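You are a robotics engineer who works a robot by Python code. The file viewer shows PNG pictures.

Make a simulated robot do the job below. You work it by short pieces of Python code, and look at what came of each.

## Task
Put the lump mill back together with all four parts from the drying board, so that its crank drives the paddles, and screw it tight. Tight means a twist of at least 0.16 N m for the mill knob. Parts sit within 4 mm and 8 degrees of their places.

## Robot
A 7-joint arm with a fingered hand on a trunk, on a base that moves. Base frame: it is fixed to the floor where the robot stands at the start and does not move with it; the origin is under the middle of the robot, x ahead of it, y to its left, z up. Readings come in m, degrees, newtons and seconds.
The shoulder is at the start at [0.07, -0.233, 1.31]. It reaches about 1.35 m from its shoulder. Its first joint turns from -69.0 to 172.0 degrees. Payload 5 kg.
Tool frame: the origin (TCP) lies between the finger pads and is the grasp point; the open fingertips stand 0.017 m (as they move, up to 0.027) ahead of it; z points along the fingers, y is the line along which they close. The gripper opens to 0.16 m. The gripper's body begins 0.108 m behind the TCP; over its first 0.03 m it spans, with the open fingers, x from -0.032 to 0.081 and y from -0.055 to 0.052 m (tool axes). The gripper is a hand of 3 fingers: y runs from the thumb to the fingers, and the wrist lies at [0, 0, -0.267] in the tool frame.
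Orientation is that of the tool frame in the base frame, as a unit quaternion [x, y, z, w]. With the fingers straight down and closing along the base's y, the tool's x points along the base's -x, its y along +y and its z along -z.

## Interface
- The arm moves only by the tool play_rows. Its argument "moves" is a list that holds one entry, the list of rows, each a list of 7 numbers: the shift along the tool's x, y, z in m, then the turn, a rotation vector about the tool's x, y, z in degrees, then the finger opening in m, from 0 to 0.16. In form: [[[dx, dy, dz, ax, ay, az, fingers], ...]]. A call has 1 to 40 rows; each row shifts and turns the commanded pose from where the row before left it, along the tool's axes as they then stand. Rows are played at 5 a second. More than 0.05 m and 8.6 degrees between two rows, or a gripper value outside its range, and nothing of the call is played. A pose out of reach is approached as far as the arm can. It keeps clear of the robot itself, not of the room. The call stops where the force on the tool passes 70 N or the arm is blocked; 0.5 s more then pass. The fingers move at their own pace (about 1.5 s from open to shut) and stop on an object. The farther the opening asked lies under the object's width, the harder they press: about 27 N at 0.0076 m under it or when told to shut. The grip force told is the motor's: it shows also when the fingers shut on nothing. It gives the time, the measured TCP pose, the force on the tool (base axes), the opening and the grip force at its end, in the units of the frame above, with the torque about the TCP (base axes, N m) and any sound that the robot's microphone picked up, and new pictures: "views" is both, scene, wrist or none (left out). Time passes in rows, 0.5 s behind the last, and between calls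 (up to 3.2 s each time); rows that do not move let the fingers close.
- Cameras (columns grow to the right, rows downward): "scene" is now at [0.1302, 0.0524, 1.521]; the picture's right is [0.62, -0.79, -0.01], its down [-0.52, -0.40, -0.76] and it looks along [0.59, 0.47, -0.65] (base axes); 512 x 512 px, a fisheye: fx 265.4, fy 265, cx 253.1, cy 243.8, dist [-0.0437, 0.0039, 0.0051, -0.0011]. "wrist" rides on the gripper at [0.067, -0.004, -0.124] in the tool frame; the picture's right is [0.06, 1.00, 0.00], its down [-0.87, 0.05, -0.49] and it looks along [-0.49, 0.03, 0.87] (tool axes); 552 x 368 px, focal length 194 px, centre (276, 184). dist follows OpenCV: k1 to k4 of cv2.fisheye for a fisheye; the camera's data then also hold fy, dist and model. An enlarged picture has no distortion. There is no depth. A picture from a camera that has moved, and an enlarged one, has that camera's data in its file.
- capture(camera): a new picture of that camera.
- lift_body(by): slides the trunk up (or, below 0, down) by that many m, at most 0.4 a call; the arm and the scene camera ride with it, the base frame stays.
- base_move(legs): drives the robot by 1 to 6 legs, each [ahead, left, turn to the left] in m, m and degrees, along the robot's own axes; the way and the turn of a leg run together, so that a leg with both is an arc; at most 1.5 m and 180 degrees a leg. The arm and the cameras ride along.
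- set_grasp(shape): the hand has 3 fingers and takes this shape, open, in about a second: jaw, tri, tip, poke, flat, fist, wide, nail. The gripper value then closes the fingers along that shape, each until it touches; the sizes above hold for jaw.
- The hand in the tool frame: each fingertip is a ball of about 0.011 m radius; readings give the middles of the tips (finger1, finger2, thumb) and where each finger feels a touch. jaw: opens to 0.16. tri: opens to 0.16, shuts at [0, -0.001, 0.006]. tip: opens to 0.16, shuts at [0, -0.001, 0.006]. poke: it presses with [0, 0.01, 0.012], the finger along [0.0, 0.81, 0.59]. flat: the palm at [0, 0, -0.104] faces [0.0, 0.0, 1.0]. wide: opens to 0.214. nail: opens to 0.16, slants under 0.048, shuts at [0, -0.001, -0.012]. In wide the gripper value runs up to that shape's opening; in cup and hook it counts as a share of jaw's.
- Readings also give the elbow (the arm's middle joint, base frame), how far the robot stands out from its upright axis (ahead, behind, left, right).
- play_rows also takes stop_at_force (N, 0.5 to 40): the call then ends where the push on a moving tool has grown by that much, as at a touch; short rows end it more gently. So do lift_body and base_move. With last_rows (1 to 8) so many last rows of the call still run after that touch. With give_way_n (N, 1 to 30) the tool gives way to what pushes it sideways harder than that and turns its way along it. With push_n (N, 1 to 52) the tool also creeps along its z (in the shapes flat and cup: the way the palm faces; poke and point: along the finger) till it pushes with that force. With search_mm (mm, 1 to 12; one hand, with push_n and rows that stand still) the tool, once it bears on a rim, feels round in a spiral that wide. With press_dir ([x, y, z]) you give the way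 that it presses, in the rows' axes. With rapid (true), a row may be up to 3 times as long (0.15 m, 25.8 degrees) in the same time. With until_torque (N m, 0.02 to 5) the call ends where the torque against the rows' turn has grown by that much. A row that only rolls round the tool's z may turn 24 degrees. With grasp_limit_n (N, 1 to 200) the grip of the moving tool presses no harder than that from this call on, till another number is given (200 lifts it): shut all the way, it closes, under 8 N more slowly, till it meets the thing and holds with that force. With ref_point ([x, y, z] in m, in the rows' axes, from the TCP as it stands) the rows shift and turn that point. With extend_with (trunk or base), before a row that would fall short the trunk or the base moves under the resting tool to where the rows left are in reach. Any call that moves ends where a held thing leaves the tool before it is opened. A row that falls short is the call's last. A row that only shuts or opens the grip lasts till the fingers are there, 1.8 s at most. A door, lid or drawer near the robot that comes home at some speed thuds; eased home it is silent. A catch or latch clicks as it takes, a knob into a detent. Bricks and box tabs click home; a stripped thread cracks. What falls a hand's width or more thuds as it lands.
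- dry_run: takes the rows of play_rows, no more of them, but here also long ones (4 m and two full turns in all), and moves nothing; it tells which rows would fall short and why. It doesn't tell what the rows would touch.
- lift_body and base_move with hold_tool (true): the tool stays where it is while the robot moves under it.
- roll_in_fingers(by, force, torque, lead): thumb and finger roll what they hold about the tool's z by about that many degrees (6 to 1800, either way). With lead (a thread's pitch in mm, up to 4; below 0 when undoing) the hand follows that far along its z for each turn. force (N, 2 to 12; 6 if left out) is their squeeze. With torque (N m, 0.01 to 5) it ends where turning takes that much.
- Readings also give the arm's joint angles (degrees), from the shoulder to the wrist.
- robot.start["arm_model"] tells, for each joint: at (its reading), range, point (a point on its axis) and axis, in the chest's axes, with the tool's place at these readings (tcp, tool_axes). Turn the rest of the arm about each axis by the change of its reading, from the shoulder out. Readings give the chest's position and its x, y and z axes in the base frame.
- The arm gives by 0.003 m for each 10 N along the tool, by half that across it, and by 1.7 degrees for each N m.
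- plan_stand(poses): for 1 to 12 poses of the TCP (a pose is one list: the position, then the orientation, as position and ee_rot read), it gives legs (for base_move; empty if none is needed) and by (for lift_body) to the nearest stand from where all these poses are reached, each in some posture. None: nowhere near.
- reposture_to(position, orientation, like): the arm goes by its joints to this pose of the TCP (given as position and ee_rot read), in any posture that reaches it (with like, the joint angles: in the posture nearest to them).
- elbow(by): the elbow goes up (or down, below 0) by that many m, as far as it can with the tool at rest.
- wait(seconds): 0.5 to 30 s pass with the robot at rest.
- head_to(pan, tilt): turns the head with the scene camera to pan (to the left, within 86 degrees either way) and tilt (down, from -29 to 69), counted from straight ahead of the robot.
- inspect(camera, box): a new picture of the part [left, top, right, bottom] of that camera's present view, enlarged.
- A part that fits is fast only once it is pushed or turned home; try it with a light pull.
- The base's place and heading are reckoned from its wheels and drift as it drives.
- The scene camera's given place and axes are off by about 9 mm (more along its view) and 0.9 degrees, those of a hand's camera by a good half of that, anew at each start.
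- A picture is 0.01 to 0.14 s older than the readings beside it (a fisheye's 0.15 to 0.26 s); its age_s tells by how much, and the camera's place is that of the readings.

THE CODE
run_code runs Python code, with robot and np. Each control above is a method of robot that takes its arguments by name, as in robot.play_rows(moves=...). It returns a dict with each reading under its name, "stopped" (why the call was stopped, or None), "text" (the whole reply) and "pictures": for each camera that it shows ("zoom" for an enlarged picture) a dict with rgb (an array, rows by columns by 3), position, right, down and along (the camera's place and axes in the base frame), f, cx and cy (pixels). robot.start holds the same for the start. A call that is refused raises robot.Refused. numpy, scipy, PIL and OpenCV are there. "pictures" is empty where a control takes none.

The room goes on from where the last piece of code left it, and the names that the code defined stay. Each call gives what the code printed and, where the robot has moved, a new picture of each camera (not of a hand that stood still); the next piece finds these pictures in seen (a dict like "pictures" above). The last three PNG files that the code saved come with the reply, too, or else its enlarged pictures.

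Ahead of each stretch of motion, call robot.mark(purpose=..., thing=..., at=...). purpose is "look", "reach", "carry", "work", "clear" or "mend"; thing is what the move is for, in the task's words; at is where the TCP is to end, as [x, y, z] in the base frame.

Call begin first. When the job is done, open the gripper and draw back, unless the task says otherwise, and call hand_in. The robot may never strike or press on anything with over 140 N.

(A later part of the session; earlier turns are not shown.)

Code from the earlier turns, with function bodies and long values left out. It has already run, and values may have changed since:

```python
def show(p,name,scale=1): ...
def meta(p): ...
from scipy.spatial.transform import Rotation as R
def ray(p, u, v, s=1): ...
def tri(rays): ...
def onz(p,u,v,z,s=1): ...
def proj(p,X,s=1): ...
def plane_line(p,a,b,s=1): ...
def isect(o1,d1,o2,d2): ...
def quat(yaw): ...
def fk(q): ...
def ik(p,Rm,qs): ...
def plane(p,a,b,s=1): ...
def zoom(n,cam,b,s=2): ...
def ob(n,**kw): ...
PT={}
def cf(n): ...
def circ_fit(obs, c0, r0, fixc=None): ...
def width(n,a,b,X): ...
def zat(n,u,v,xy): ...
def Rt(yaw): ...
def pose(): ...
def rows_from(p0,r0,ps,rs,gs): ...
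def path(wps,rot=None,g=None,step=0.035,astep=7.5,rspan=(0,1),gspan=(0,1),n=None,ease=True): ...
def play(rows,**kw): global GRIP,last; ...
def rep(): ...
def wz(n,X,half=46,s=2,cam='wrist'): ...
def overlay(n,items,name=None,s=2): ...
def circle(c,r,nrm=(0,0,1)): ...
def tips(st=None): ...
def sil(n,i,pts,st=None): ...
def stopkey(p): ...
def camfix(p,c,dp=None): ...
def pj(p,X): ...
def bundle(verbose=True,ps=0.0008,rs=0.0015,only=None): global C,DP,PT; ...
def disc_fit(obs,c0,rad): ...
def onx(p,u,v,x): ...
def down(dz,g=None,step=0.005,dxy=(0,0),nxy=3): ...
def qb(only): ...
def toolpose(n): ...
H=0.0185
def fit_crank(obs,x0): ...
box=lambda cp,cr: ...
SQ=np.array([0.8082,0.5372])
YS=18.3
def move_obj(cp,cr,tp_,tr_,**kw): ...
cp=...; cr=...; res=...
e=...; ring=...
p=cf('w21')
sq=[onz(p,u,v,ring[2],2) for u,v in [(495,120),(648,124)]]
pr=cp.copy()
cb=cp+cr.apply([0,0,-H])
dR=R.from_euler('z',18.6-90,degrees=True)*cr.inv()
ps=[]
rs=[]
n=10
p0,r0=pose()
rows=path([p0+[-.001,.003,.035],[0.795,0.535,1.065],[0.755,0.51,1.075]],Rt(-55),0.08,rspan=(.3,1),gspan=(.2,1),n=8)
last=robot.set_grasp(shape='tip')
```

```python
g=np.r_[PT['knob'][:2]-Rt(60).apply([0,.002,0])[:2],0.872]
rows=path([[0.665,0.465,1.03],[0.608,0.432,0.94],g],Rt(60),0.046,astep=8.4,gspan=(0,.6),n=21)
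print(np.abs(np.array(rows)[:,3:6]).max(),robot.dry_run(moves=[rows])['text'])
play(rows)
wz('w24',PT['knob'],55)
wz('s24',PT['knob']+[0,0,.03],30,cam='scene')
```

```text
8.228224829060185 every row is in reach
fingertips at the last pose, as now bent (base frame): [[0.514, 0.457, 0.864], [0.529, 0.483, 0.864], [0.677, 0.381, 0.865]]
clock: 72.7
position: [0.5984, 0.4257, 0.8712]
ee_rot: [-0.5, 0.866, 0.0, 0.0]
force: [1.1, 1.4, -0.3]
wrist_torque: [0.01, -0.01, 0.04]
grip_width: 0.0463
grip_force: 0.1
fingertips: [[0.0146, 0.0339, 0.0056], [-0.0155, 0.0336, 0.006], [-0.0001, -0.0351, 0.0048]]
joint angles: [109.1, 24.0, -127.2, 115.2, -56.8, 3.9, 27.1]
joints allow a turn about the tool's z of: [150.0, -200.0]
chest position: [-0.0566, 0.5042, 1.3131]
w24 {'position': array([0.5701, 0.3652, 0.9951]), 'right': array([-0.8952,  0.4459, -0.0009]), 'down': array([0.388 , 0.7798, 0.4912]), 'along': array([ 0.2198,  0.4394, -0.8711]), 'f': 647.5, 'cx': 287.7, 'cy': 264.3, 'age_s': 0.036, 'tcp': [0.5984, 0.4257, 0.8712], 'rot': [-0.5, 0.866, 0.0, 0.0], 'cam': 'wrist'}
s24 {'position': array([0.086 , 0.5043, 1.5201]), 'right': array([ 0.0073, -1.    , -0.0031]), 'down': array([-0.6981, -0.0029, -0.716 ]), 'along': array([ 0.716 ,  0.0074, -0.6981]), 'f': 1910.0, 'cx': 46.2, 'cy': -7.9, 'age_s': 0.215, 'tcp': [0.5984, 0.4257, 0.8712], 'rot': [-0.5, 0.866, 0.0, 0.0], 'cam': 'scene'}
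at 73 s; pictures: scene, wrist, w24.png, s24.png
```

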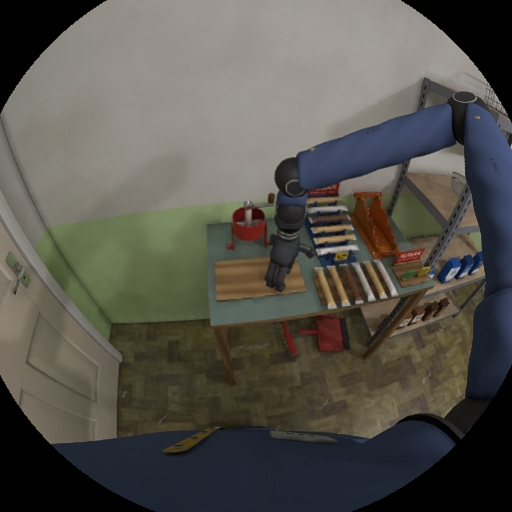

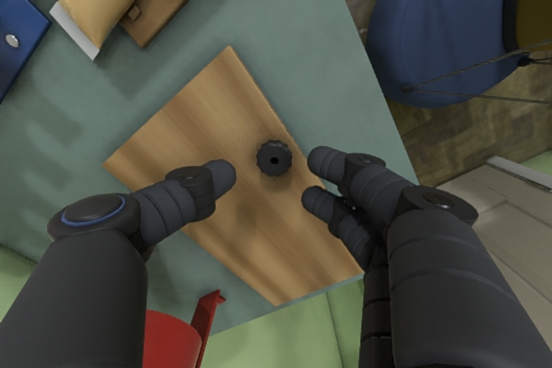

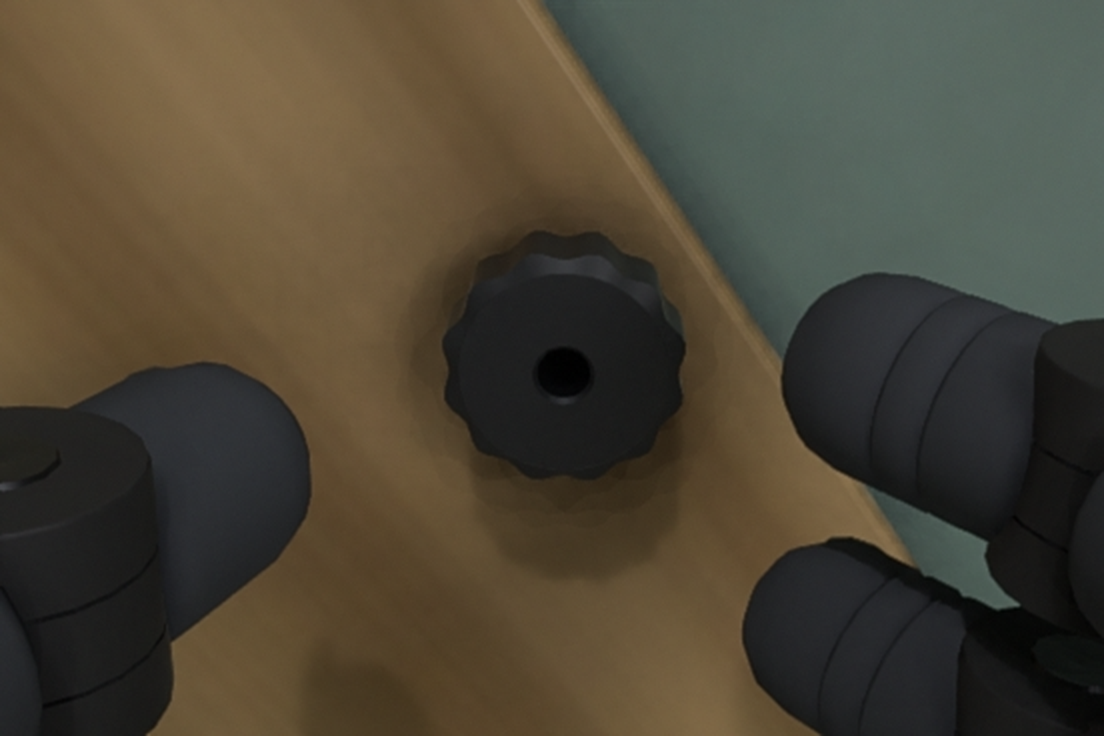

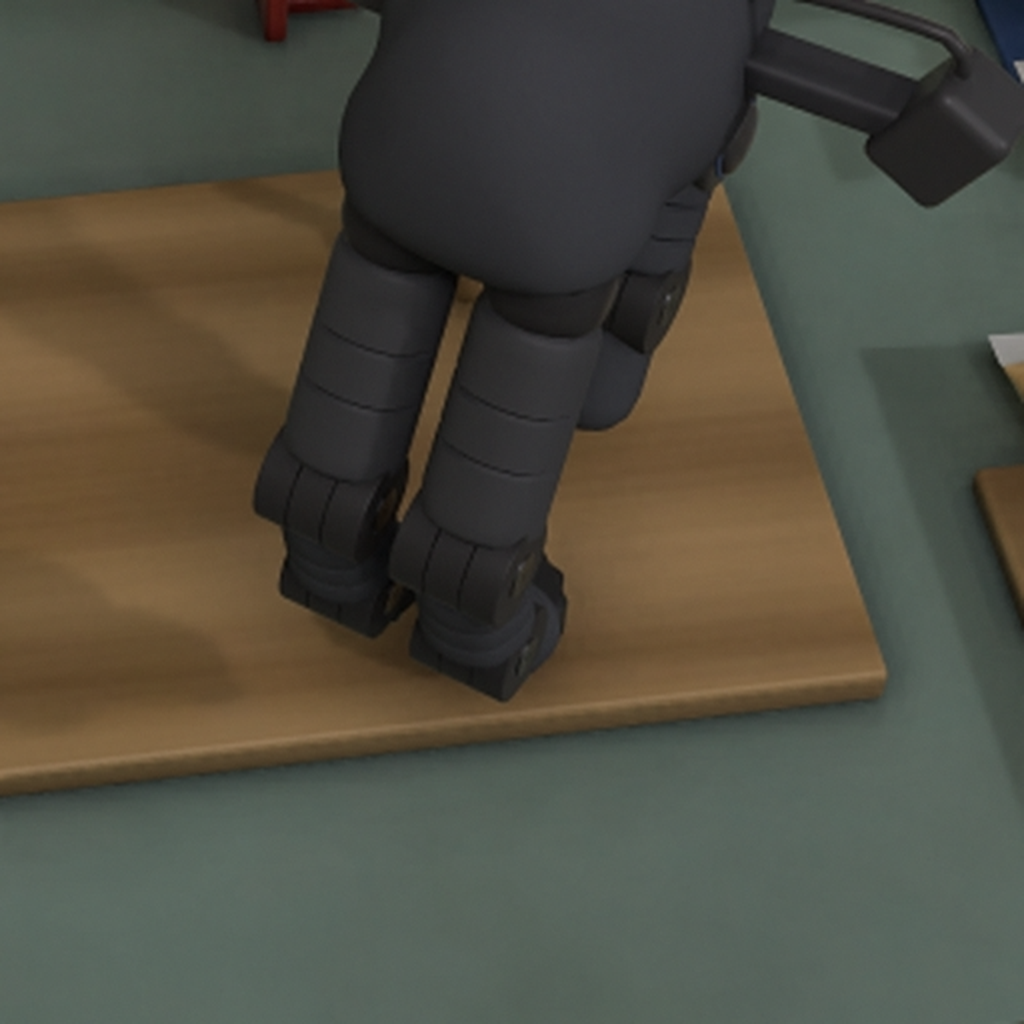

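```python
tp,tr=toolpose('w24')
kw=onz(cf('w24'),563,374,PT['knob'][2],2);kt=tr.inv().apply(kw-tp);print(kw,PT['knob'],tp,kt)
dz=(kt[2]+ (last['position'][2]-PT['knob'][2]))/2
d=np.array([kt[0]-0.0,kt[1]-0.0018,dz-0.0003]);print(d)
fr=np.diff([0,.12,.42,.75,.93,1.0]);fx=np.diff([0,.3,.75,1,1,1])
play([[float(d[0]*a),float(d[1]*a),float(d[2]*b),0,0,0,0.042] for a,b in zip(fx,fr)])
wz('w25',PT['knob'],50)
tp,tr=toolpose('w25')
overlay('w25',[circle(t,.0108,t-cf('w25')['position']) for t in tp+tr.apply(last['fingertips'])]+[circle(tp+tr.apply([0,.0018,0]),.0035),circle(tp+tr.apply([0,.0018,0]),.0135)])
```

```text
[0.5977 0.4272 0.8299] [0.5983 0.4268 0.8299] [0.5985 0.4256 0.8702] [-0.001   0.0015  0.0403]
[-0.001  -0.0003  0.0405]
clock: 74.1
position: [0.6003, 0.426, 0.8287]
ee_rot: [-0.499, 0.866, -0.001, 0.0]
force: [0.2, 0.0, 0.2]
wrist_torque: [-0.03, 0.01, 0.0]
grip_width: 0.0429
grip_force: 0.1
fingertips: [[0.0149, 0.0322, 0.0068], [-0.0153, 0.0311, 0.0064], [0.0002, -0.0329, 0.0047]]
joint angles: [105.5, 23.3, -128.0, 113.4, -55.7, 1.0, 26.2]
joints allow a turn about the tool's z of: [150.0, -200.0]
chest position: [-0.0566, 0.5043, 1.3131]
w25 {'position': array([0.5688, 0.3654, 0.9549]), 'right': array([-0.8949,  0.4464,  0.0016]), 'down': array([0.3895, 0.7791, 0.4912]), 'along': array([ 0.2181,  0.4401, -0.871 ]), 'f': 712.3, 'cx': 301.8, 'cy': 184.0, 'age_s': 0.033, 'tcp': [0.6003, 0.426, 0.8287], 'rot': [-0.499, 0.866, -0.001, 0.0], 'cam': 'wrist'}
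at 74 s; pictures: scene, wrist, w25.png, w25_o.png
```

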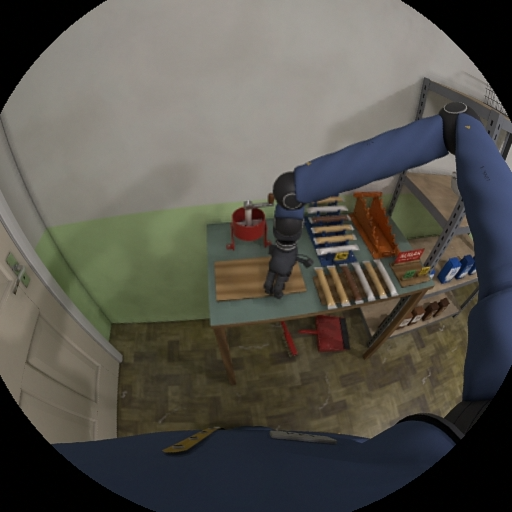

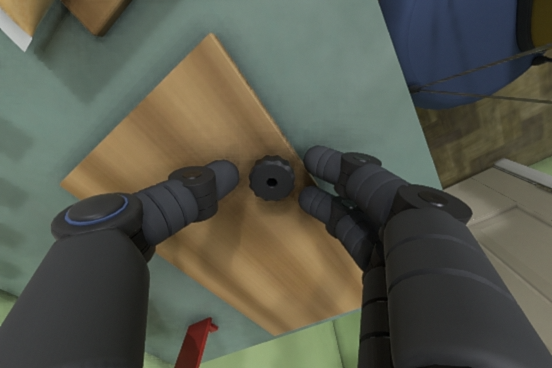

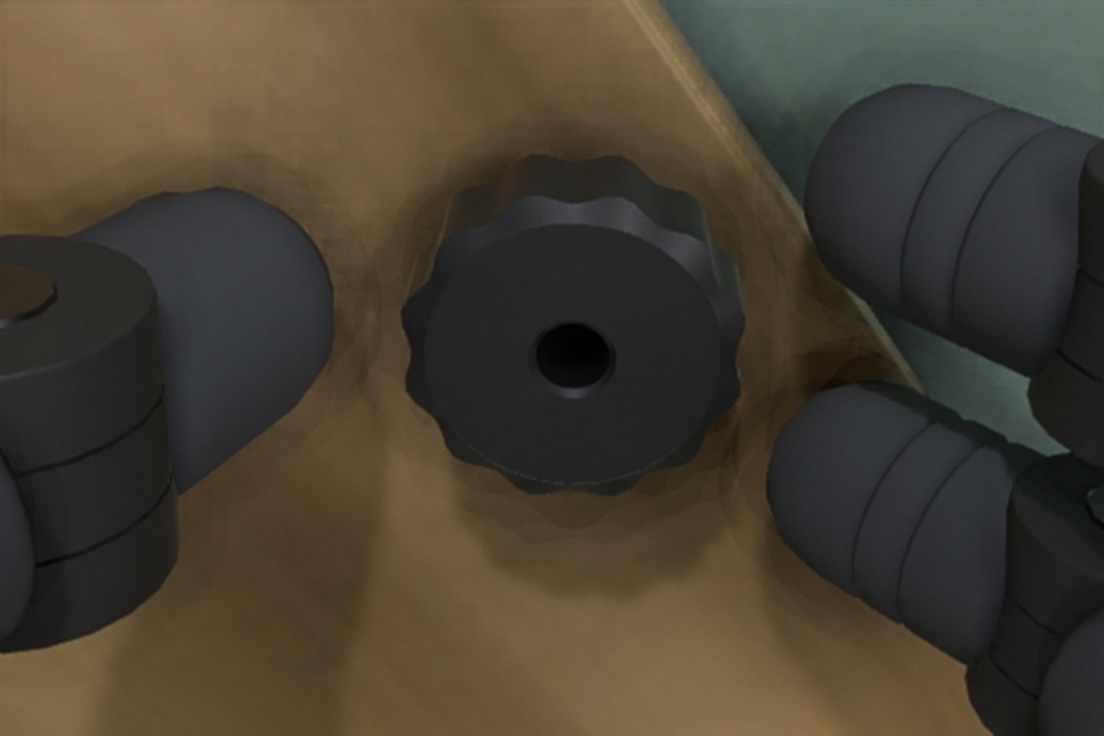

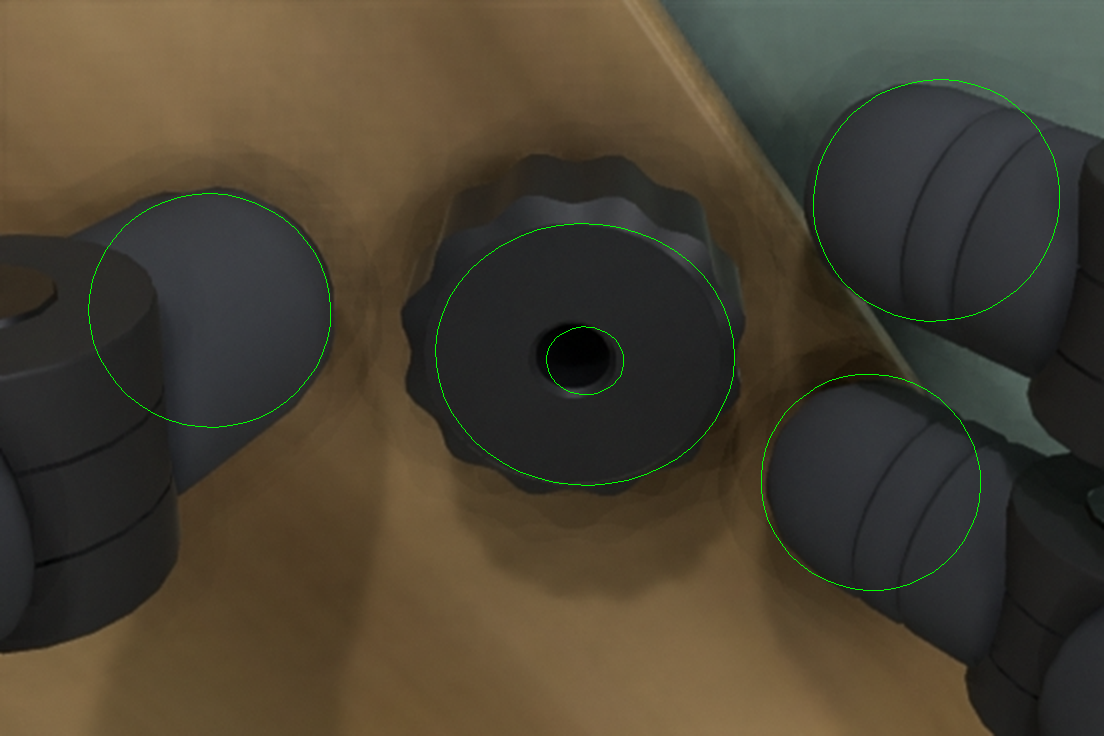

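```python
play([[0,0,0,0,0,0,0.033],[0,0,0,0,0,0,0.0],[0,0,0,0,0,0,0.0]],grasp_limit_n=12)
wz('w26',PT['knob'],50)
```

```text
clock: 75.8
position: [0.6004, 0.4259, 0.8288]
ee_rot: [-0.499, 0.866, -0.001, 0.0]
force: [0.0, -0.2, -0.7]
mean force: [0.13, -0.17, 0.18]
wrist_torque: [0.0, 0.0, 0.04]
grip_width: 0.0213
grip_force: 8.5
fingertips: [[0.016, 0.0197, 0.006], [-0.0156, 0.0219, 0.0057], [0.0001, -0.0197, 0.0044]]
touch: [[0.0093, 0.0148, 0.0056], [-0.0096, 0.0157, 0.006], [0.0011, -0.01, 0.0053]]
joint angles: [105.5, 23.3, -128.0, 113.4, -55.7, 1.0, 26.2]
joints allow a turn about the tool's z of: [150.0, -200.0]
chest position: [-0.0565, 0.5043, 1.3131]
w26 {'position': array([0.5689, 0.3653, 0.9549]), 'right': array([-0.8949,  0.4465,  0.0013]), 'down': array([0.3893, 0.779 , 0.4916]), 'along': array([ 0.2185,  0.4404, -0.8708]), 'f': 712.3, 'cx': 301.8, 'cy': 184.0, 'age_s': 0.029, 'tcp': [0.6004, 0.4259, 0.8288], 'rot': [-0.499, 0.866, -0.001, 0.0], 'cam': 'wrist'}
at 76 s; pictures: scene, wrist, w26.png
```

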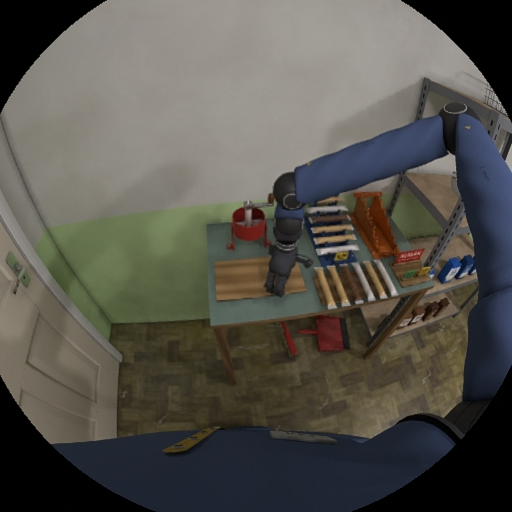

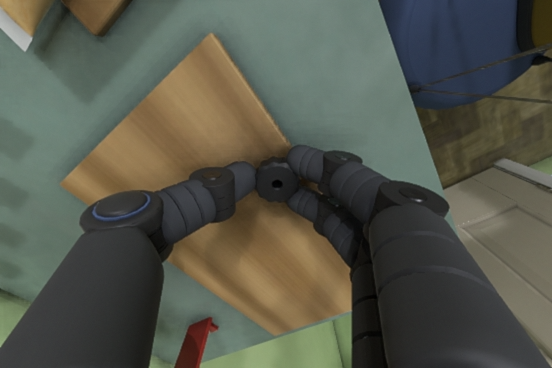

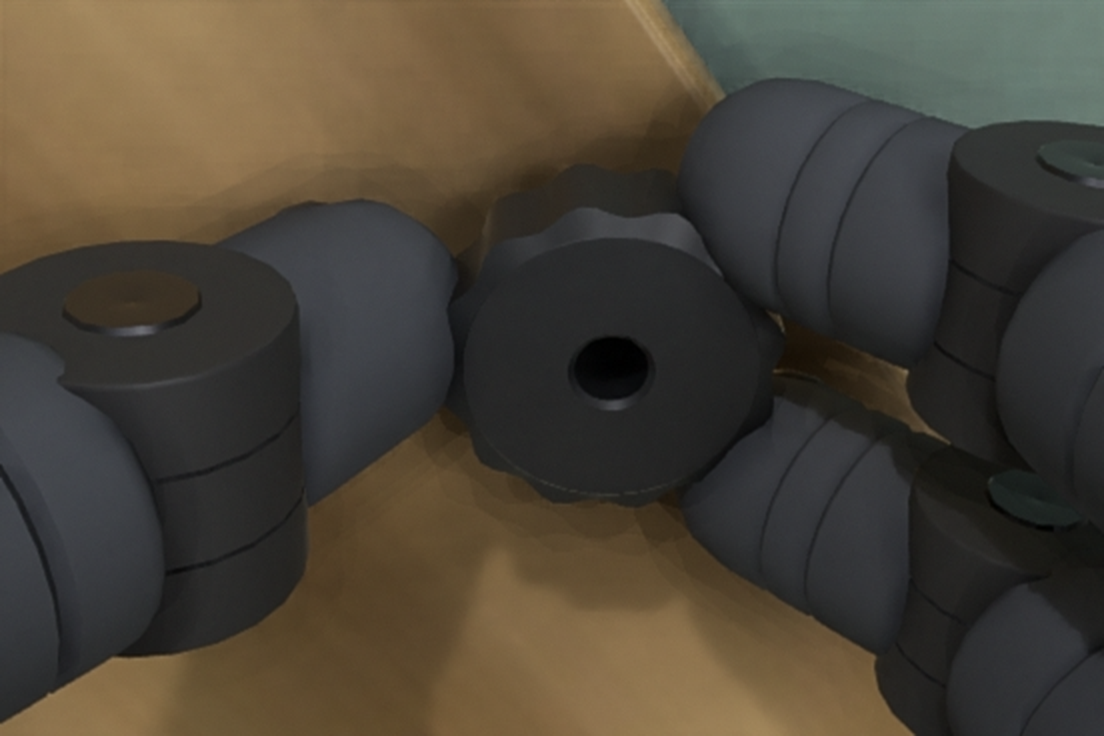

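```python
p0,r0=pose();tp,tr=toolpose('w26')
NT=tr.inv().apply(onz(cf('w26'),611,373,tp[2],2)-tp);print(NT)
tgt=np.r_[PT['tip'][:2]-Rt(178).apply(NT)[:2],1.052]
robot.mark(purpose='carry',thing='mill knob',at=[float(tgt[0]),float(tgt[1]),1.03])
rows=path([p0+[0.002,0.001,.05],[0.635,0.45,0.985],[0.735,0.50,1.075],[0.79,0.531,1.072],tgt],Rt(178),0.0,n=22)
print(np.abs(np.array(rows)[:,3:6]).max(),robot.dry_run(moves=[rows])['text'])
play(rows)
wz('w27',PT['tip']+[0,0,.015],45)
wz('s27',PT['tip']+[0,0,.0],25,cam='scene')
```

```text
[-0.0011  0.0042  0.    ]
8.029939805701998 every row is in reach
fingertips at the last pose, as now bent (base frame): [[0.823, 0.522, 1.048], [0.793, 0.521, 1.048], [0.809, 0.563, 1.05]]
clock: 80.6
position: [0.8086, 0.5432, 1.0529]
ee_rot: [1.0, -0.017, -0.002, -0.003]
force: [-0.7, 0.5, -0.4]
wrist_torque: [0.0, 0.02, 0.02]
grip_width: 0.0196
grip_force: 8.4
fingertips: [[0.0144, 0.0193, 0.0063], [-0.0156, 0.0219, 0.0057], [0.0007, -0.0202, 0.0048]]
touch: [[0.0111, 0.0143, 0.0057], [-0.0104, 0.0163, 0.0061], [0.0011, -0.0103, 0.005]]
joint angles: [119.0, 6.5, -128.7, 81.6, -58.8, 33.3, -103.1]
joints allow a turn about the tool's z of: [280.0, -80.0]
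chest position: [-0.056, 0.5063, 1.3148]
w27 {'position': array([0.8767, 0.5428, 1.1793]), 'right': array([ 0.0298, -0.9995, -0.0061]), 'down': array([-0.8693, -0.029 ,  0.4935]), 'along': array([-0.4934, -0.0095, -0.8697]), 'f': 791.4, 'cx': 282.1, 'cy': 253.5, 'age_s': 0.051, 'tcp': [0.8086, 0.5432, 1.0529], 'rot': [1.0, -0.017, -0.002, -0.003], 'cam': 'wrist'}
s27 {'position': array([0.0868, 0.5063, 1.5196]), 'right': array([ 0.0074, -1.    , -0.0018]), 'down': array([-0.6985, -0.0039, -0.7156]), 'along': array([ 0.7156,  0.0066, -0.6985]), 'f': 1910.0, 'cx': 294.0, 'cy': 579.4, 'age_s': 0.23, 'tcp': [0.8086, 0.5432, 1.0529], 'rot': [1.0, -0.017, -0.002, -0.003], 'cam': 'scene'}
at 81 s; pictures: scene, wrist, w27.png, s27.png
```

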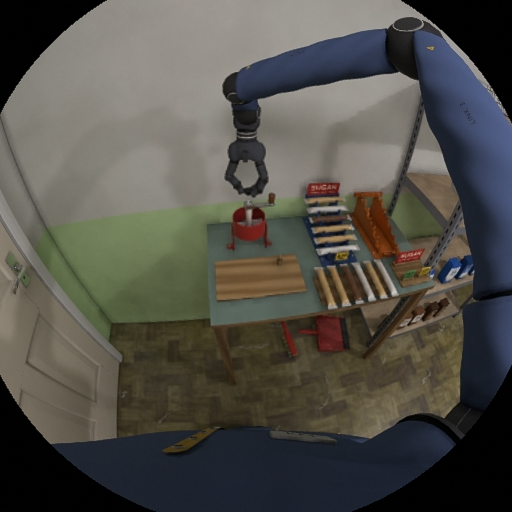

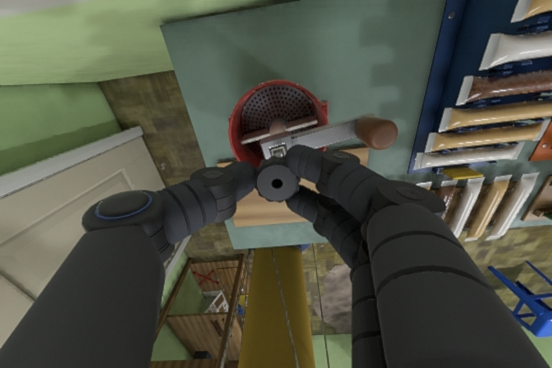

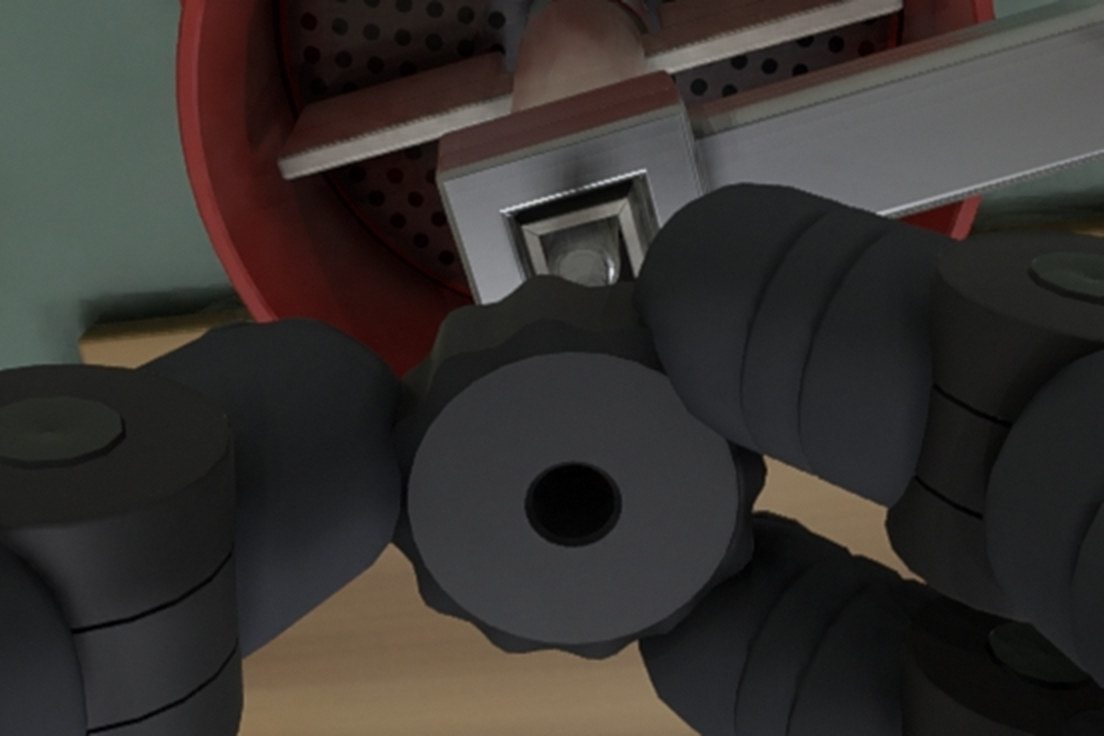

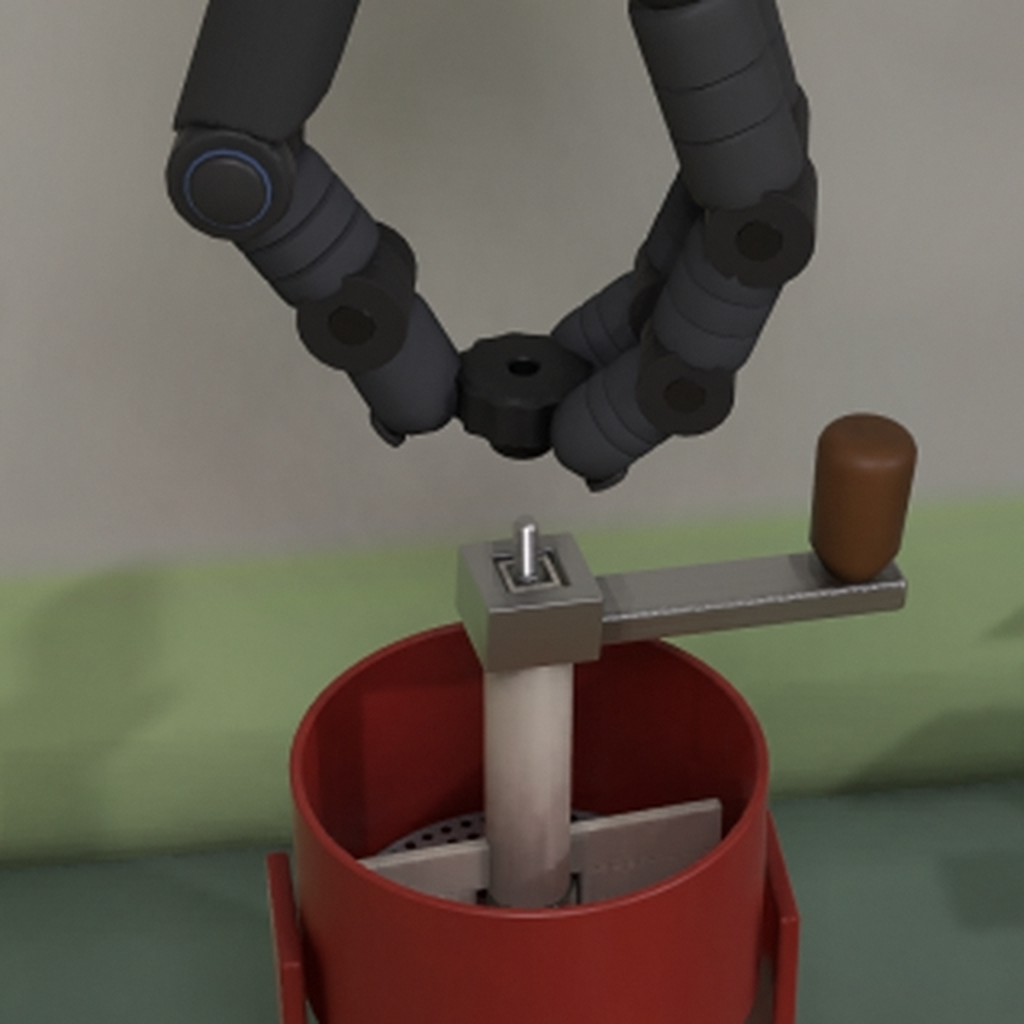

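```python
kn,e1=tri([ray(cf('w27'),574,504,2),ray(cf('s27'),522,367,2)])
shd,e2=tri([ray(cf('w27'),586,267,2),ray(cf('s27'),526.5,576,2)])
print(kn,e1,shd,e2,kn-shd,PT['sh'])
print('collar bottom edge',onx(cf('s27'),523,459,kn[0]-0.007),'collar dia',width('s27',(492,440),(553,440),kn-[0,0,.02]))
# tilt of the knob's top disc
print(disc_fit([('w27',408,495),('w27',739,495),('w27',572,351),('w27',575,643),('w27',452,394),('w27',460,600),('w27',690,600),('w27',665,374),('s27',463,368),('s27',582,366),('s27',522,401)],kn,.0133))
tp,tr=toolpose('w27');print(tr.inv().apply(kn-tp),tr.apply([0,0,1]))
overlay('s27',[circle(kn,.0133),circle(kn-[0,0,.021],.007),circle(shd,.004),np.array([shd,shd+[0,0,.055]])])
overlay('w27',[circle(kn,.0133),circle(kn-[0,0,.021],.007),circle(shd,.004),np.array([shd,shd+[0,0,.055]])])
```

```text
[0.8093 0.537  1.0547] [0.0013368000150659905, 0.0013368000150658873] [0.8084 0.5364 0.9989] [0.0015027955028164763, 0.001502795502816412] [0.0009 0.0006 0.0558] [0.8083 0.5374 0.9994]
collar bottom edge [0.8023 0.5381 1.0352] collar dia 0.013760688745597091
(array([ 0.8098,  0.5367,  1.0553, -0.0283,  0.126 ,  0.0135]), array([-0.8,  0.8,  0.1,  0.4, -0.8,  0. ,  0.2,  1.1,  1.5, -1.4,  0.6,
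        0.6]))
[-0.0003  0.003  -0.0001] [-0.0021  0.0058 -1.    ]
at 81 s; pictures: s27_o.png, w27_o.png
```

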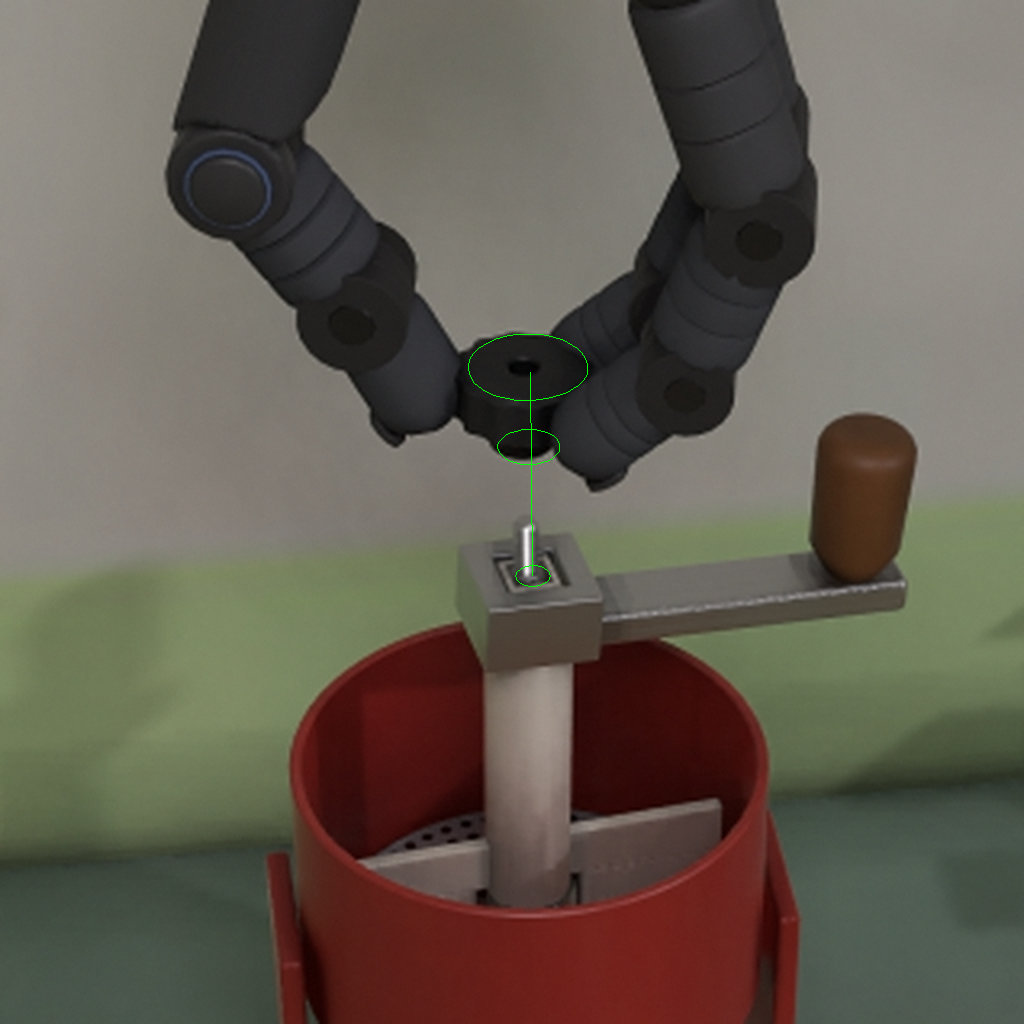

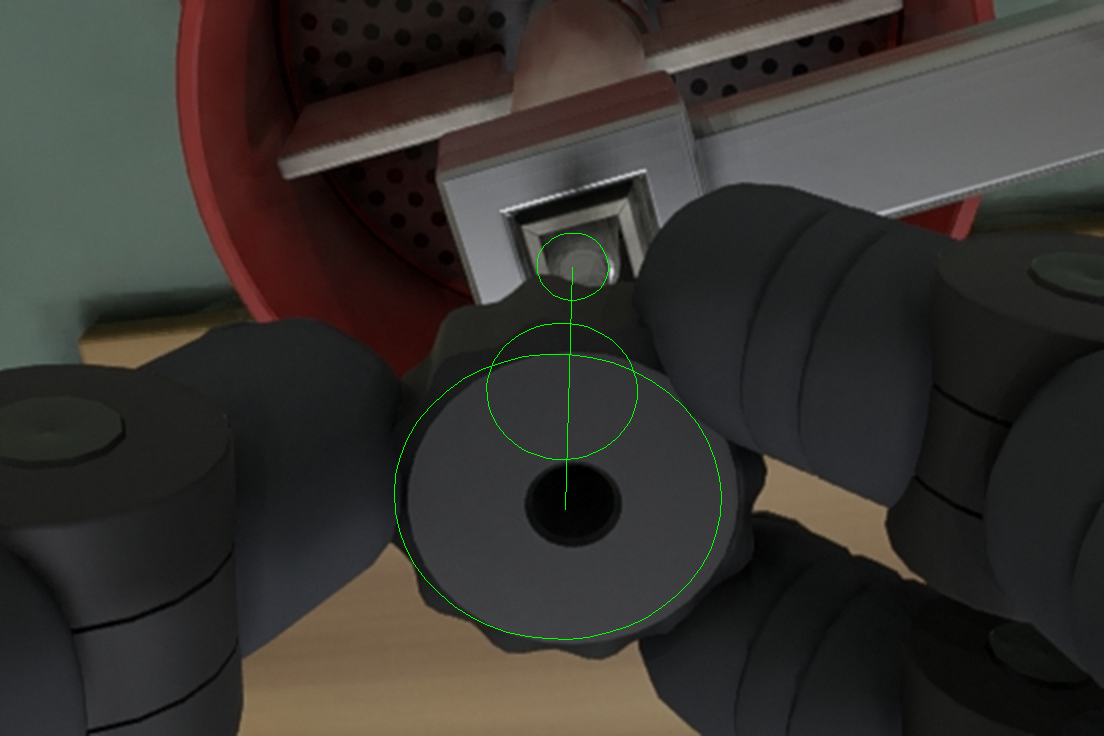

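```python
z_before=kn[2];pz_before=last['position'][2]
play(down(0.036,step=0.004,dxy=(-0.0008,-0.0006),nxy=2),stop_at_force=3)
wz('w28',PT['tip']+[0,0,.005],45)
wz('s28',PT['tip']+[0,0,.0],25,cam='scene')
```

```text
clock: 83.0
position: [0.8083, 0.542, 1.0231]
ee_rot: [1.0, -0.017, -0.002, -0.003]
force: [0.8, -1.1, -1.4]
wrist_torque: [-0.02, 0.02, 0.0]
grip_width: 0.0198
grip_force: 11.0
fingertips: [[0.0144, 0.0193, 0.0063], [-0.0156, 0.0219, 0.0057], [0.0007, -0.0202, 0.0048]]
touch: [[0.0113, 0.0152, 0.0058], [-0.0097, 0.0152, 0.0058], [0.0011, -0.0101, 0.0044]]
joint angles: [117.0, 6.6, -129.0, 81.9, -57.8, 31.2, -102.5]
joints allow a turn about the tool's z of: [280.0, -80.0]
chest position: [-0.0557, 0.5061, 1.3147]
stopped in row 9: the force on the tool changed by as much as was asked; the commanded pose now lies on the row's line, as far along as the tool got
w28 {'position': array([0.876 , 0.5413, 1.1474]), 'right': array([ 0.0284, -0.9996, -0.0073]), 'down': array([-0.8693, -0.0283,  0.4935]), 'along': array([-0.4935, -0.0076, -0.8697]), 'f': 791.4, 'cx': 290.3, 'cy': 200.4, 'age_s': 0.039, 'tcp': [0.8083, 0.542, 1.0231], 'rot': [1.0, -0.017, -0.002, -0.003], 'cam': 'wrist'}
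s28 {'position': array([0.0871, 0.5061, 1.5195]), 'right': array([ 0.0074, -1.    , -0.0019]), 'down': array([-0.6986, -0.0038, -0.7155]), 'along': array([ 0.7155,  0.0066, -0.6986]), 'f': 1910.0, 'cx': 294.0, 'cy': 579.4, 'age_s': 0.218, 'tcp': [0.8083, 0.542, 1.0231], 'rot': [1.0, -0.017, -0.002, -0.003], 'cam': 'scene'}
at 83 s; pictures: scene, wrist, w28.png, s28.png
```

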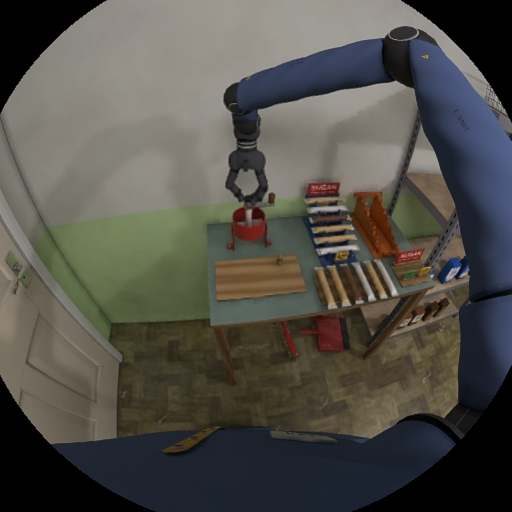

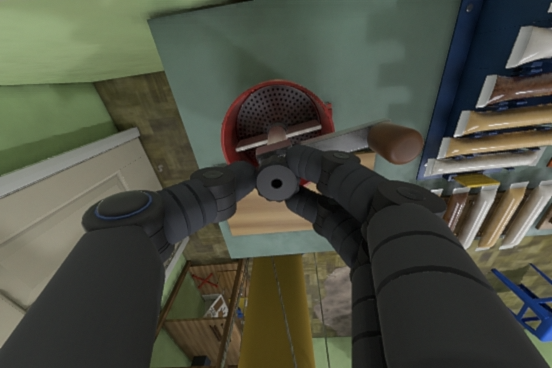

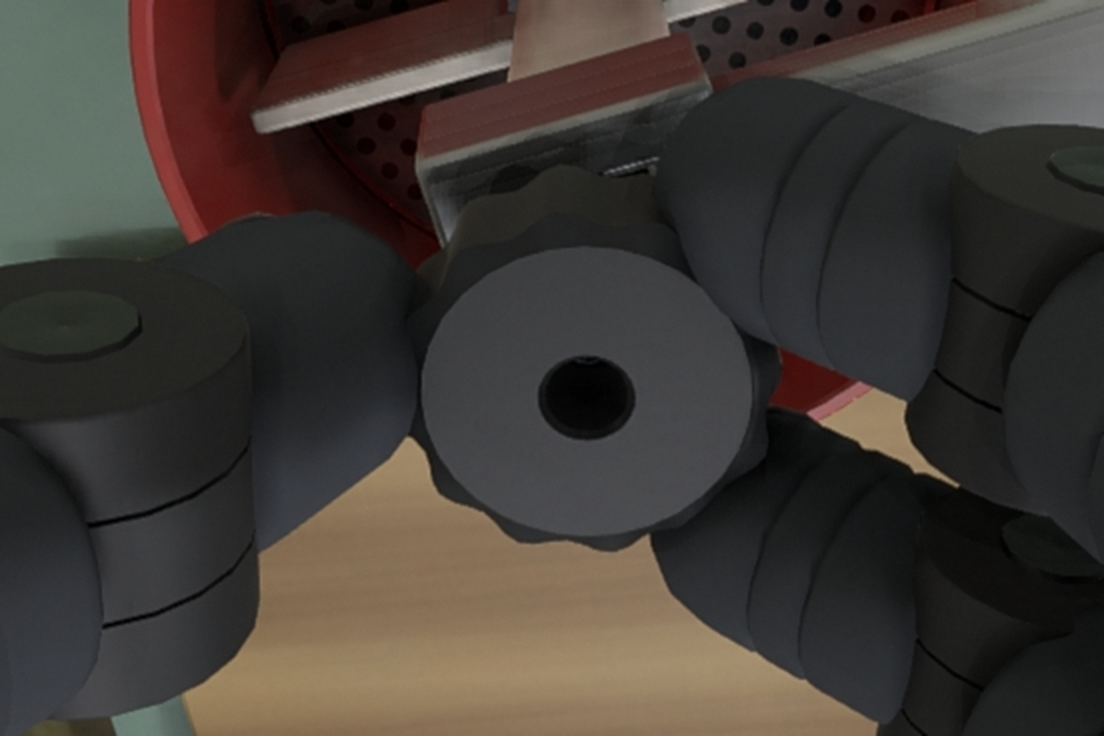

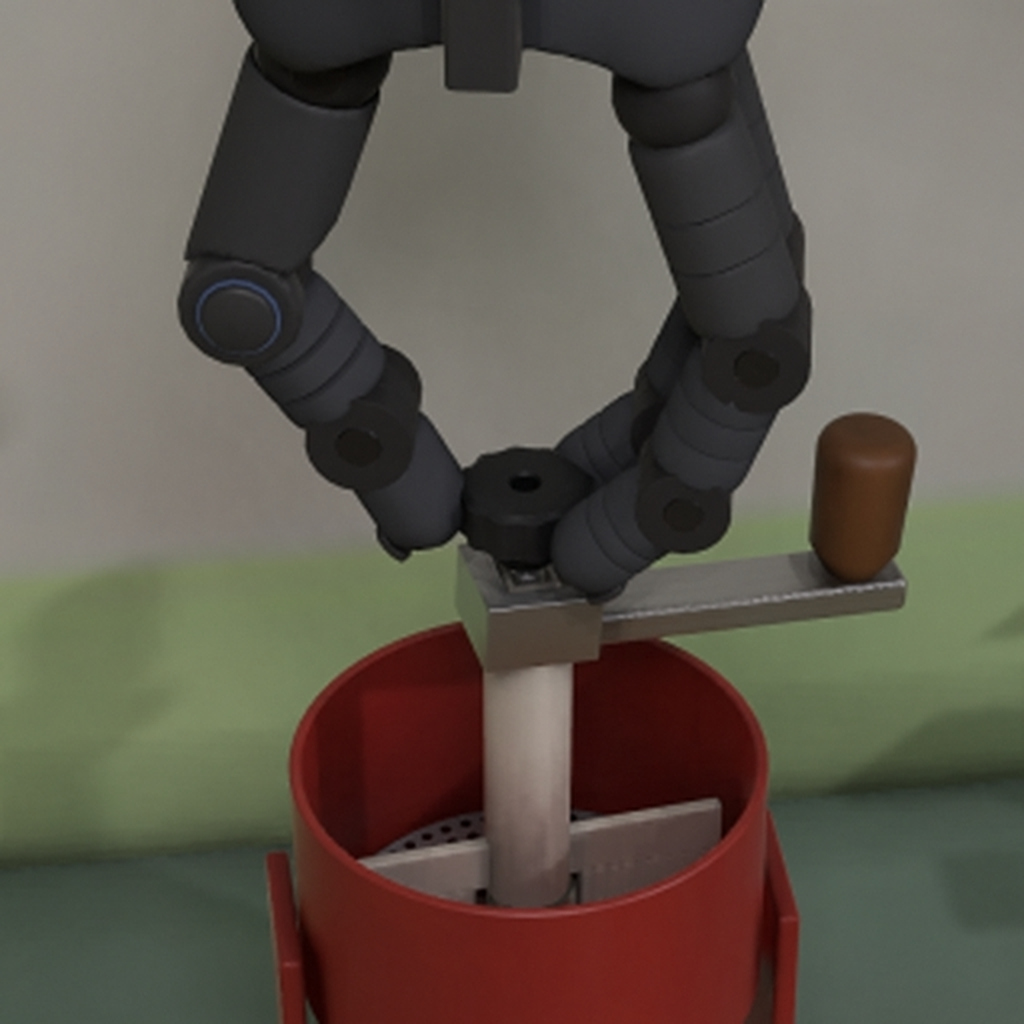

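```python
tp,tr=toolpose('w28')
NT=tr.inv().apply(onz(cf('w28'),587,397,tp[2],2)-tp);print(NT)
def knobz(n,u,v,ref=(526.5,576)):
    return onx(cf(n),u,v,.8083)[2]
print('knob top z',knobz('s27',522,367),knobz('s28',524,482),'shoulder',knobz('s27',526.5,576))
robot.mark(purpose='work',thing='mill knob',at=[0.808,0.535,1.02])
rows=[[0,0,0,0,0,a,0.0] for a in [6,12]+[16]*12+[10]]
play(rows,push_n=2.5,until_torque=0.12,ref_point=[float(NT[0]),float(NT[1]),0])
wz('w29',PT['tip']+[0,0,.005],45)
wz('s29',PT['tip']+[0,0,.0],25,cam='scene')
```

```text
[-0.0002  0.004  -0.    ]
knob top z 1.0553421798495992 1.0248726838630358 shoulder 0.9988785962856447
clock: 86.8
position: [0.8061, 0.5344, 1.0232]
ee_rot: [0.361, 0.933, 0.0, 0.002]
force: [2.2, -2.4, 2.8]
wrist_torque: [-0.02, -0.05, 0.05]
grip_width: 0.0194
grip_force: 11.9
fingertips: [[0.0144, 0.0193, 0.0063], [-0.0157, 0.0211, 0.0055], [0.0007, -0.0202, 0.0048]]
touch: [[0.0099, 0.0152, 0.0064], [-0.0098, 0.0151, 0.0048], [0.0016, -0.0115, 0.005]]
joint angles: [101.1, 13.3, -100.1, 77.5, -85.1, 11.5, 106.5]
joints allow a turn about the tool's z of: [60.0, -300.0]
chest position: [-0.0556, 0.5046, 1.3135]
w29 {'position': array([0.7525, 0.5739, 1.1475]), 'right': array([0.6242, 0.7813, 0.0012]), 'down': array([ 0.6787, -0.543 ,  0.4946]), 'along': array([ 0.3871, -0.3078, -0.8692]), 'f': 791.4, 'cx': 269.9, 'cy': 208.5, 'age_s': 0.041, 'tcp': [0.8061, 0.5344, 1.0232], 'rot': [0.361, 0.933, 0.0, 0.002], 'cam': 'wrist'}
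s29 {'position': array([0.0871, 0.5053, 1.5196]), 'right': array([ 0.0074, -1.    , -0.0024]), 'down': array([-0.6986, -0.0034, -0.7155]), 'along': array([ 0.7155,  0.007 , -0.6986]), 'f': 1910.0, 'cx': 294.0, 'cy': 579.4, 'age_s': 0.22, 'tcp': [0.8061, 0.5344, 1.0232], 'rot': [0.361, 0.933, 0.0, 0.002], 'cam': 'scene'}
at 87 s; pictures: scene, wrist, w29.png, s29.png
```

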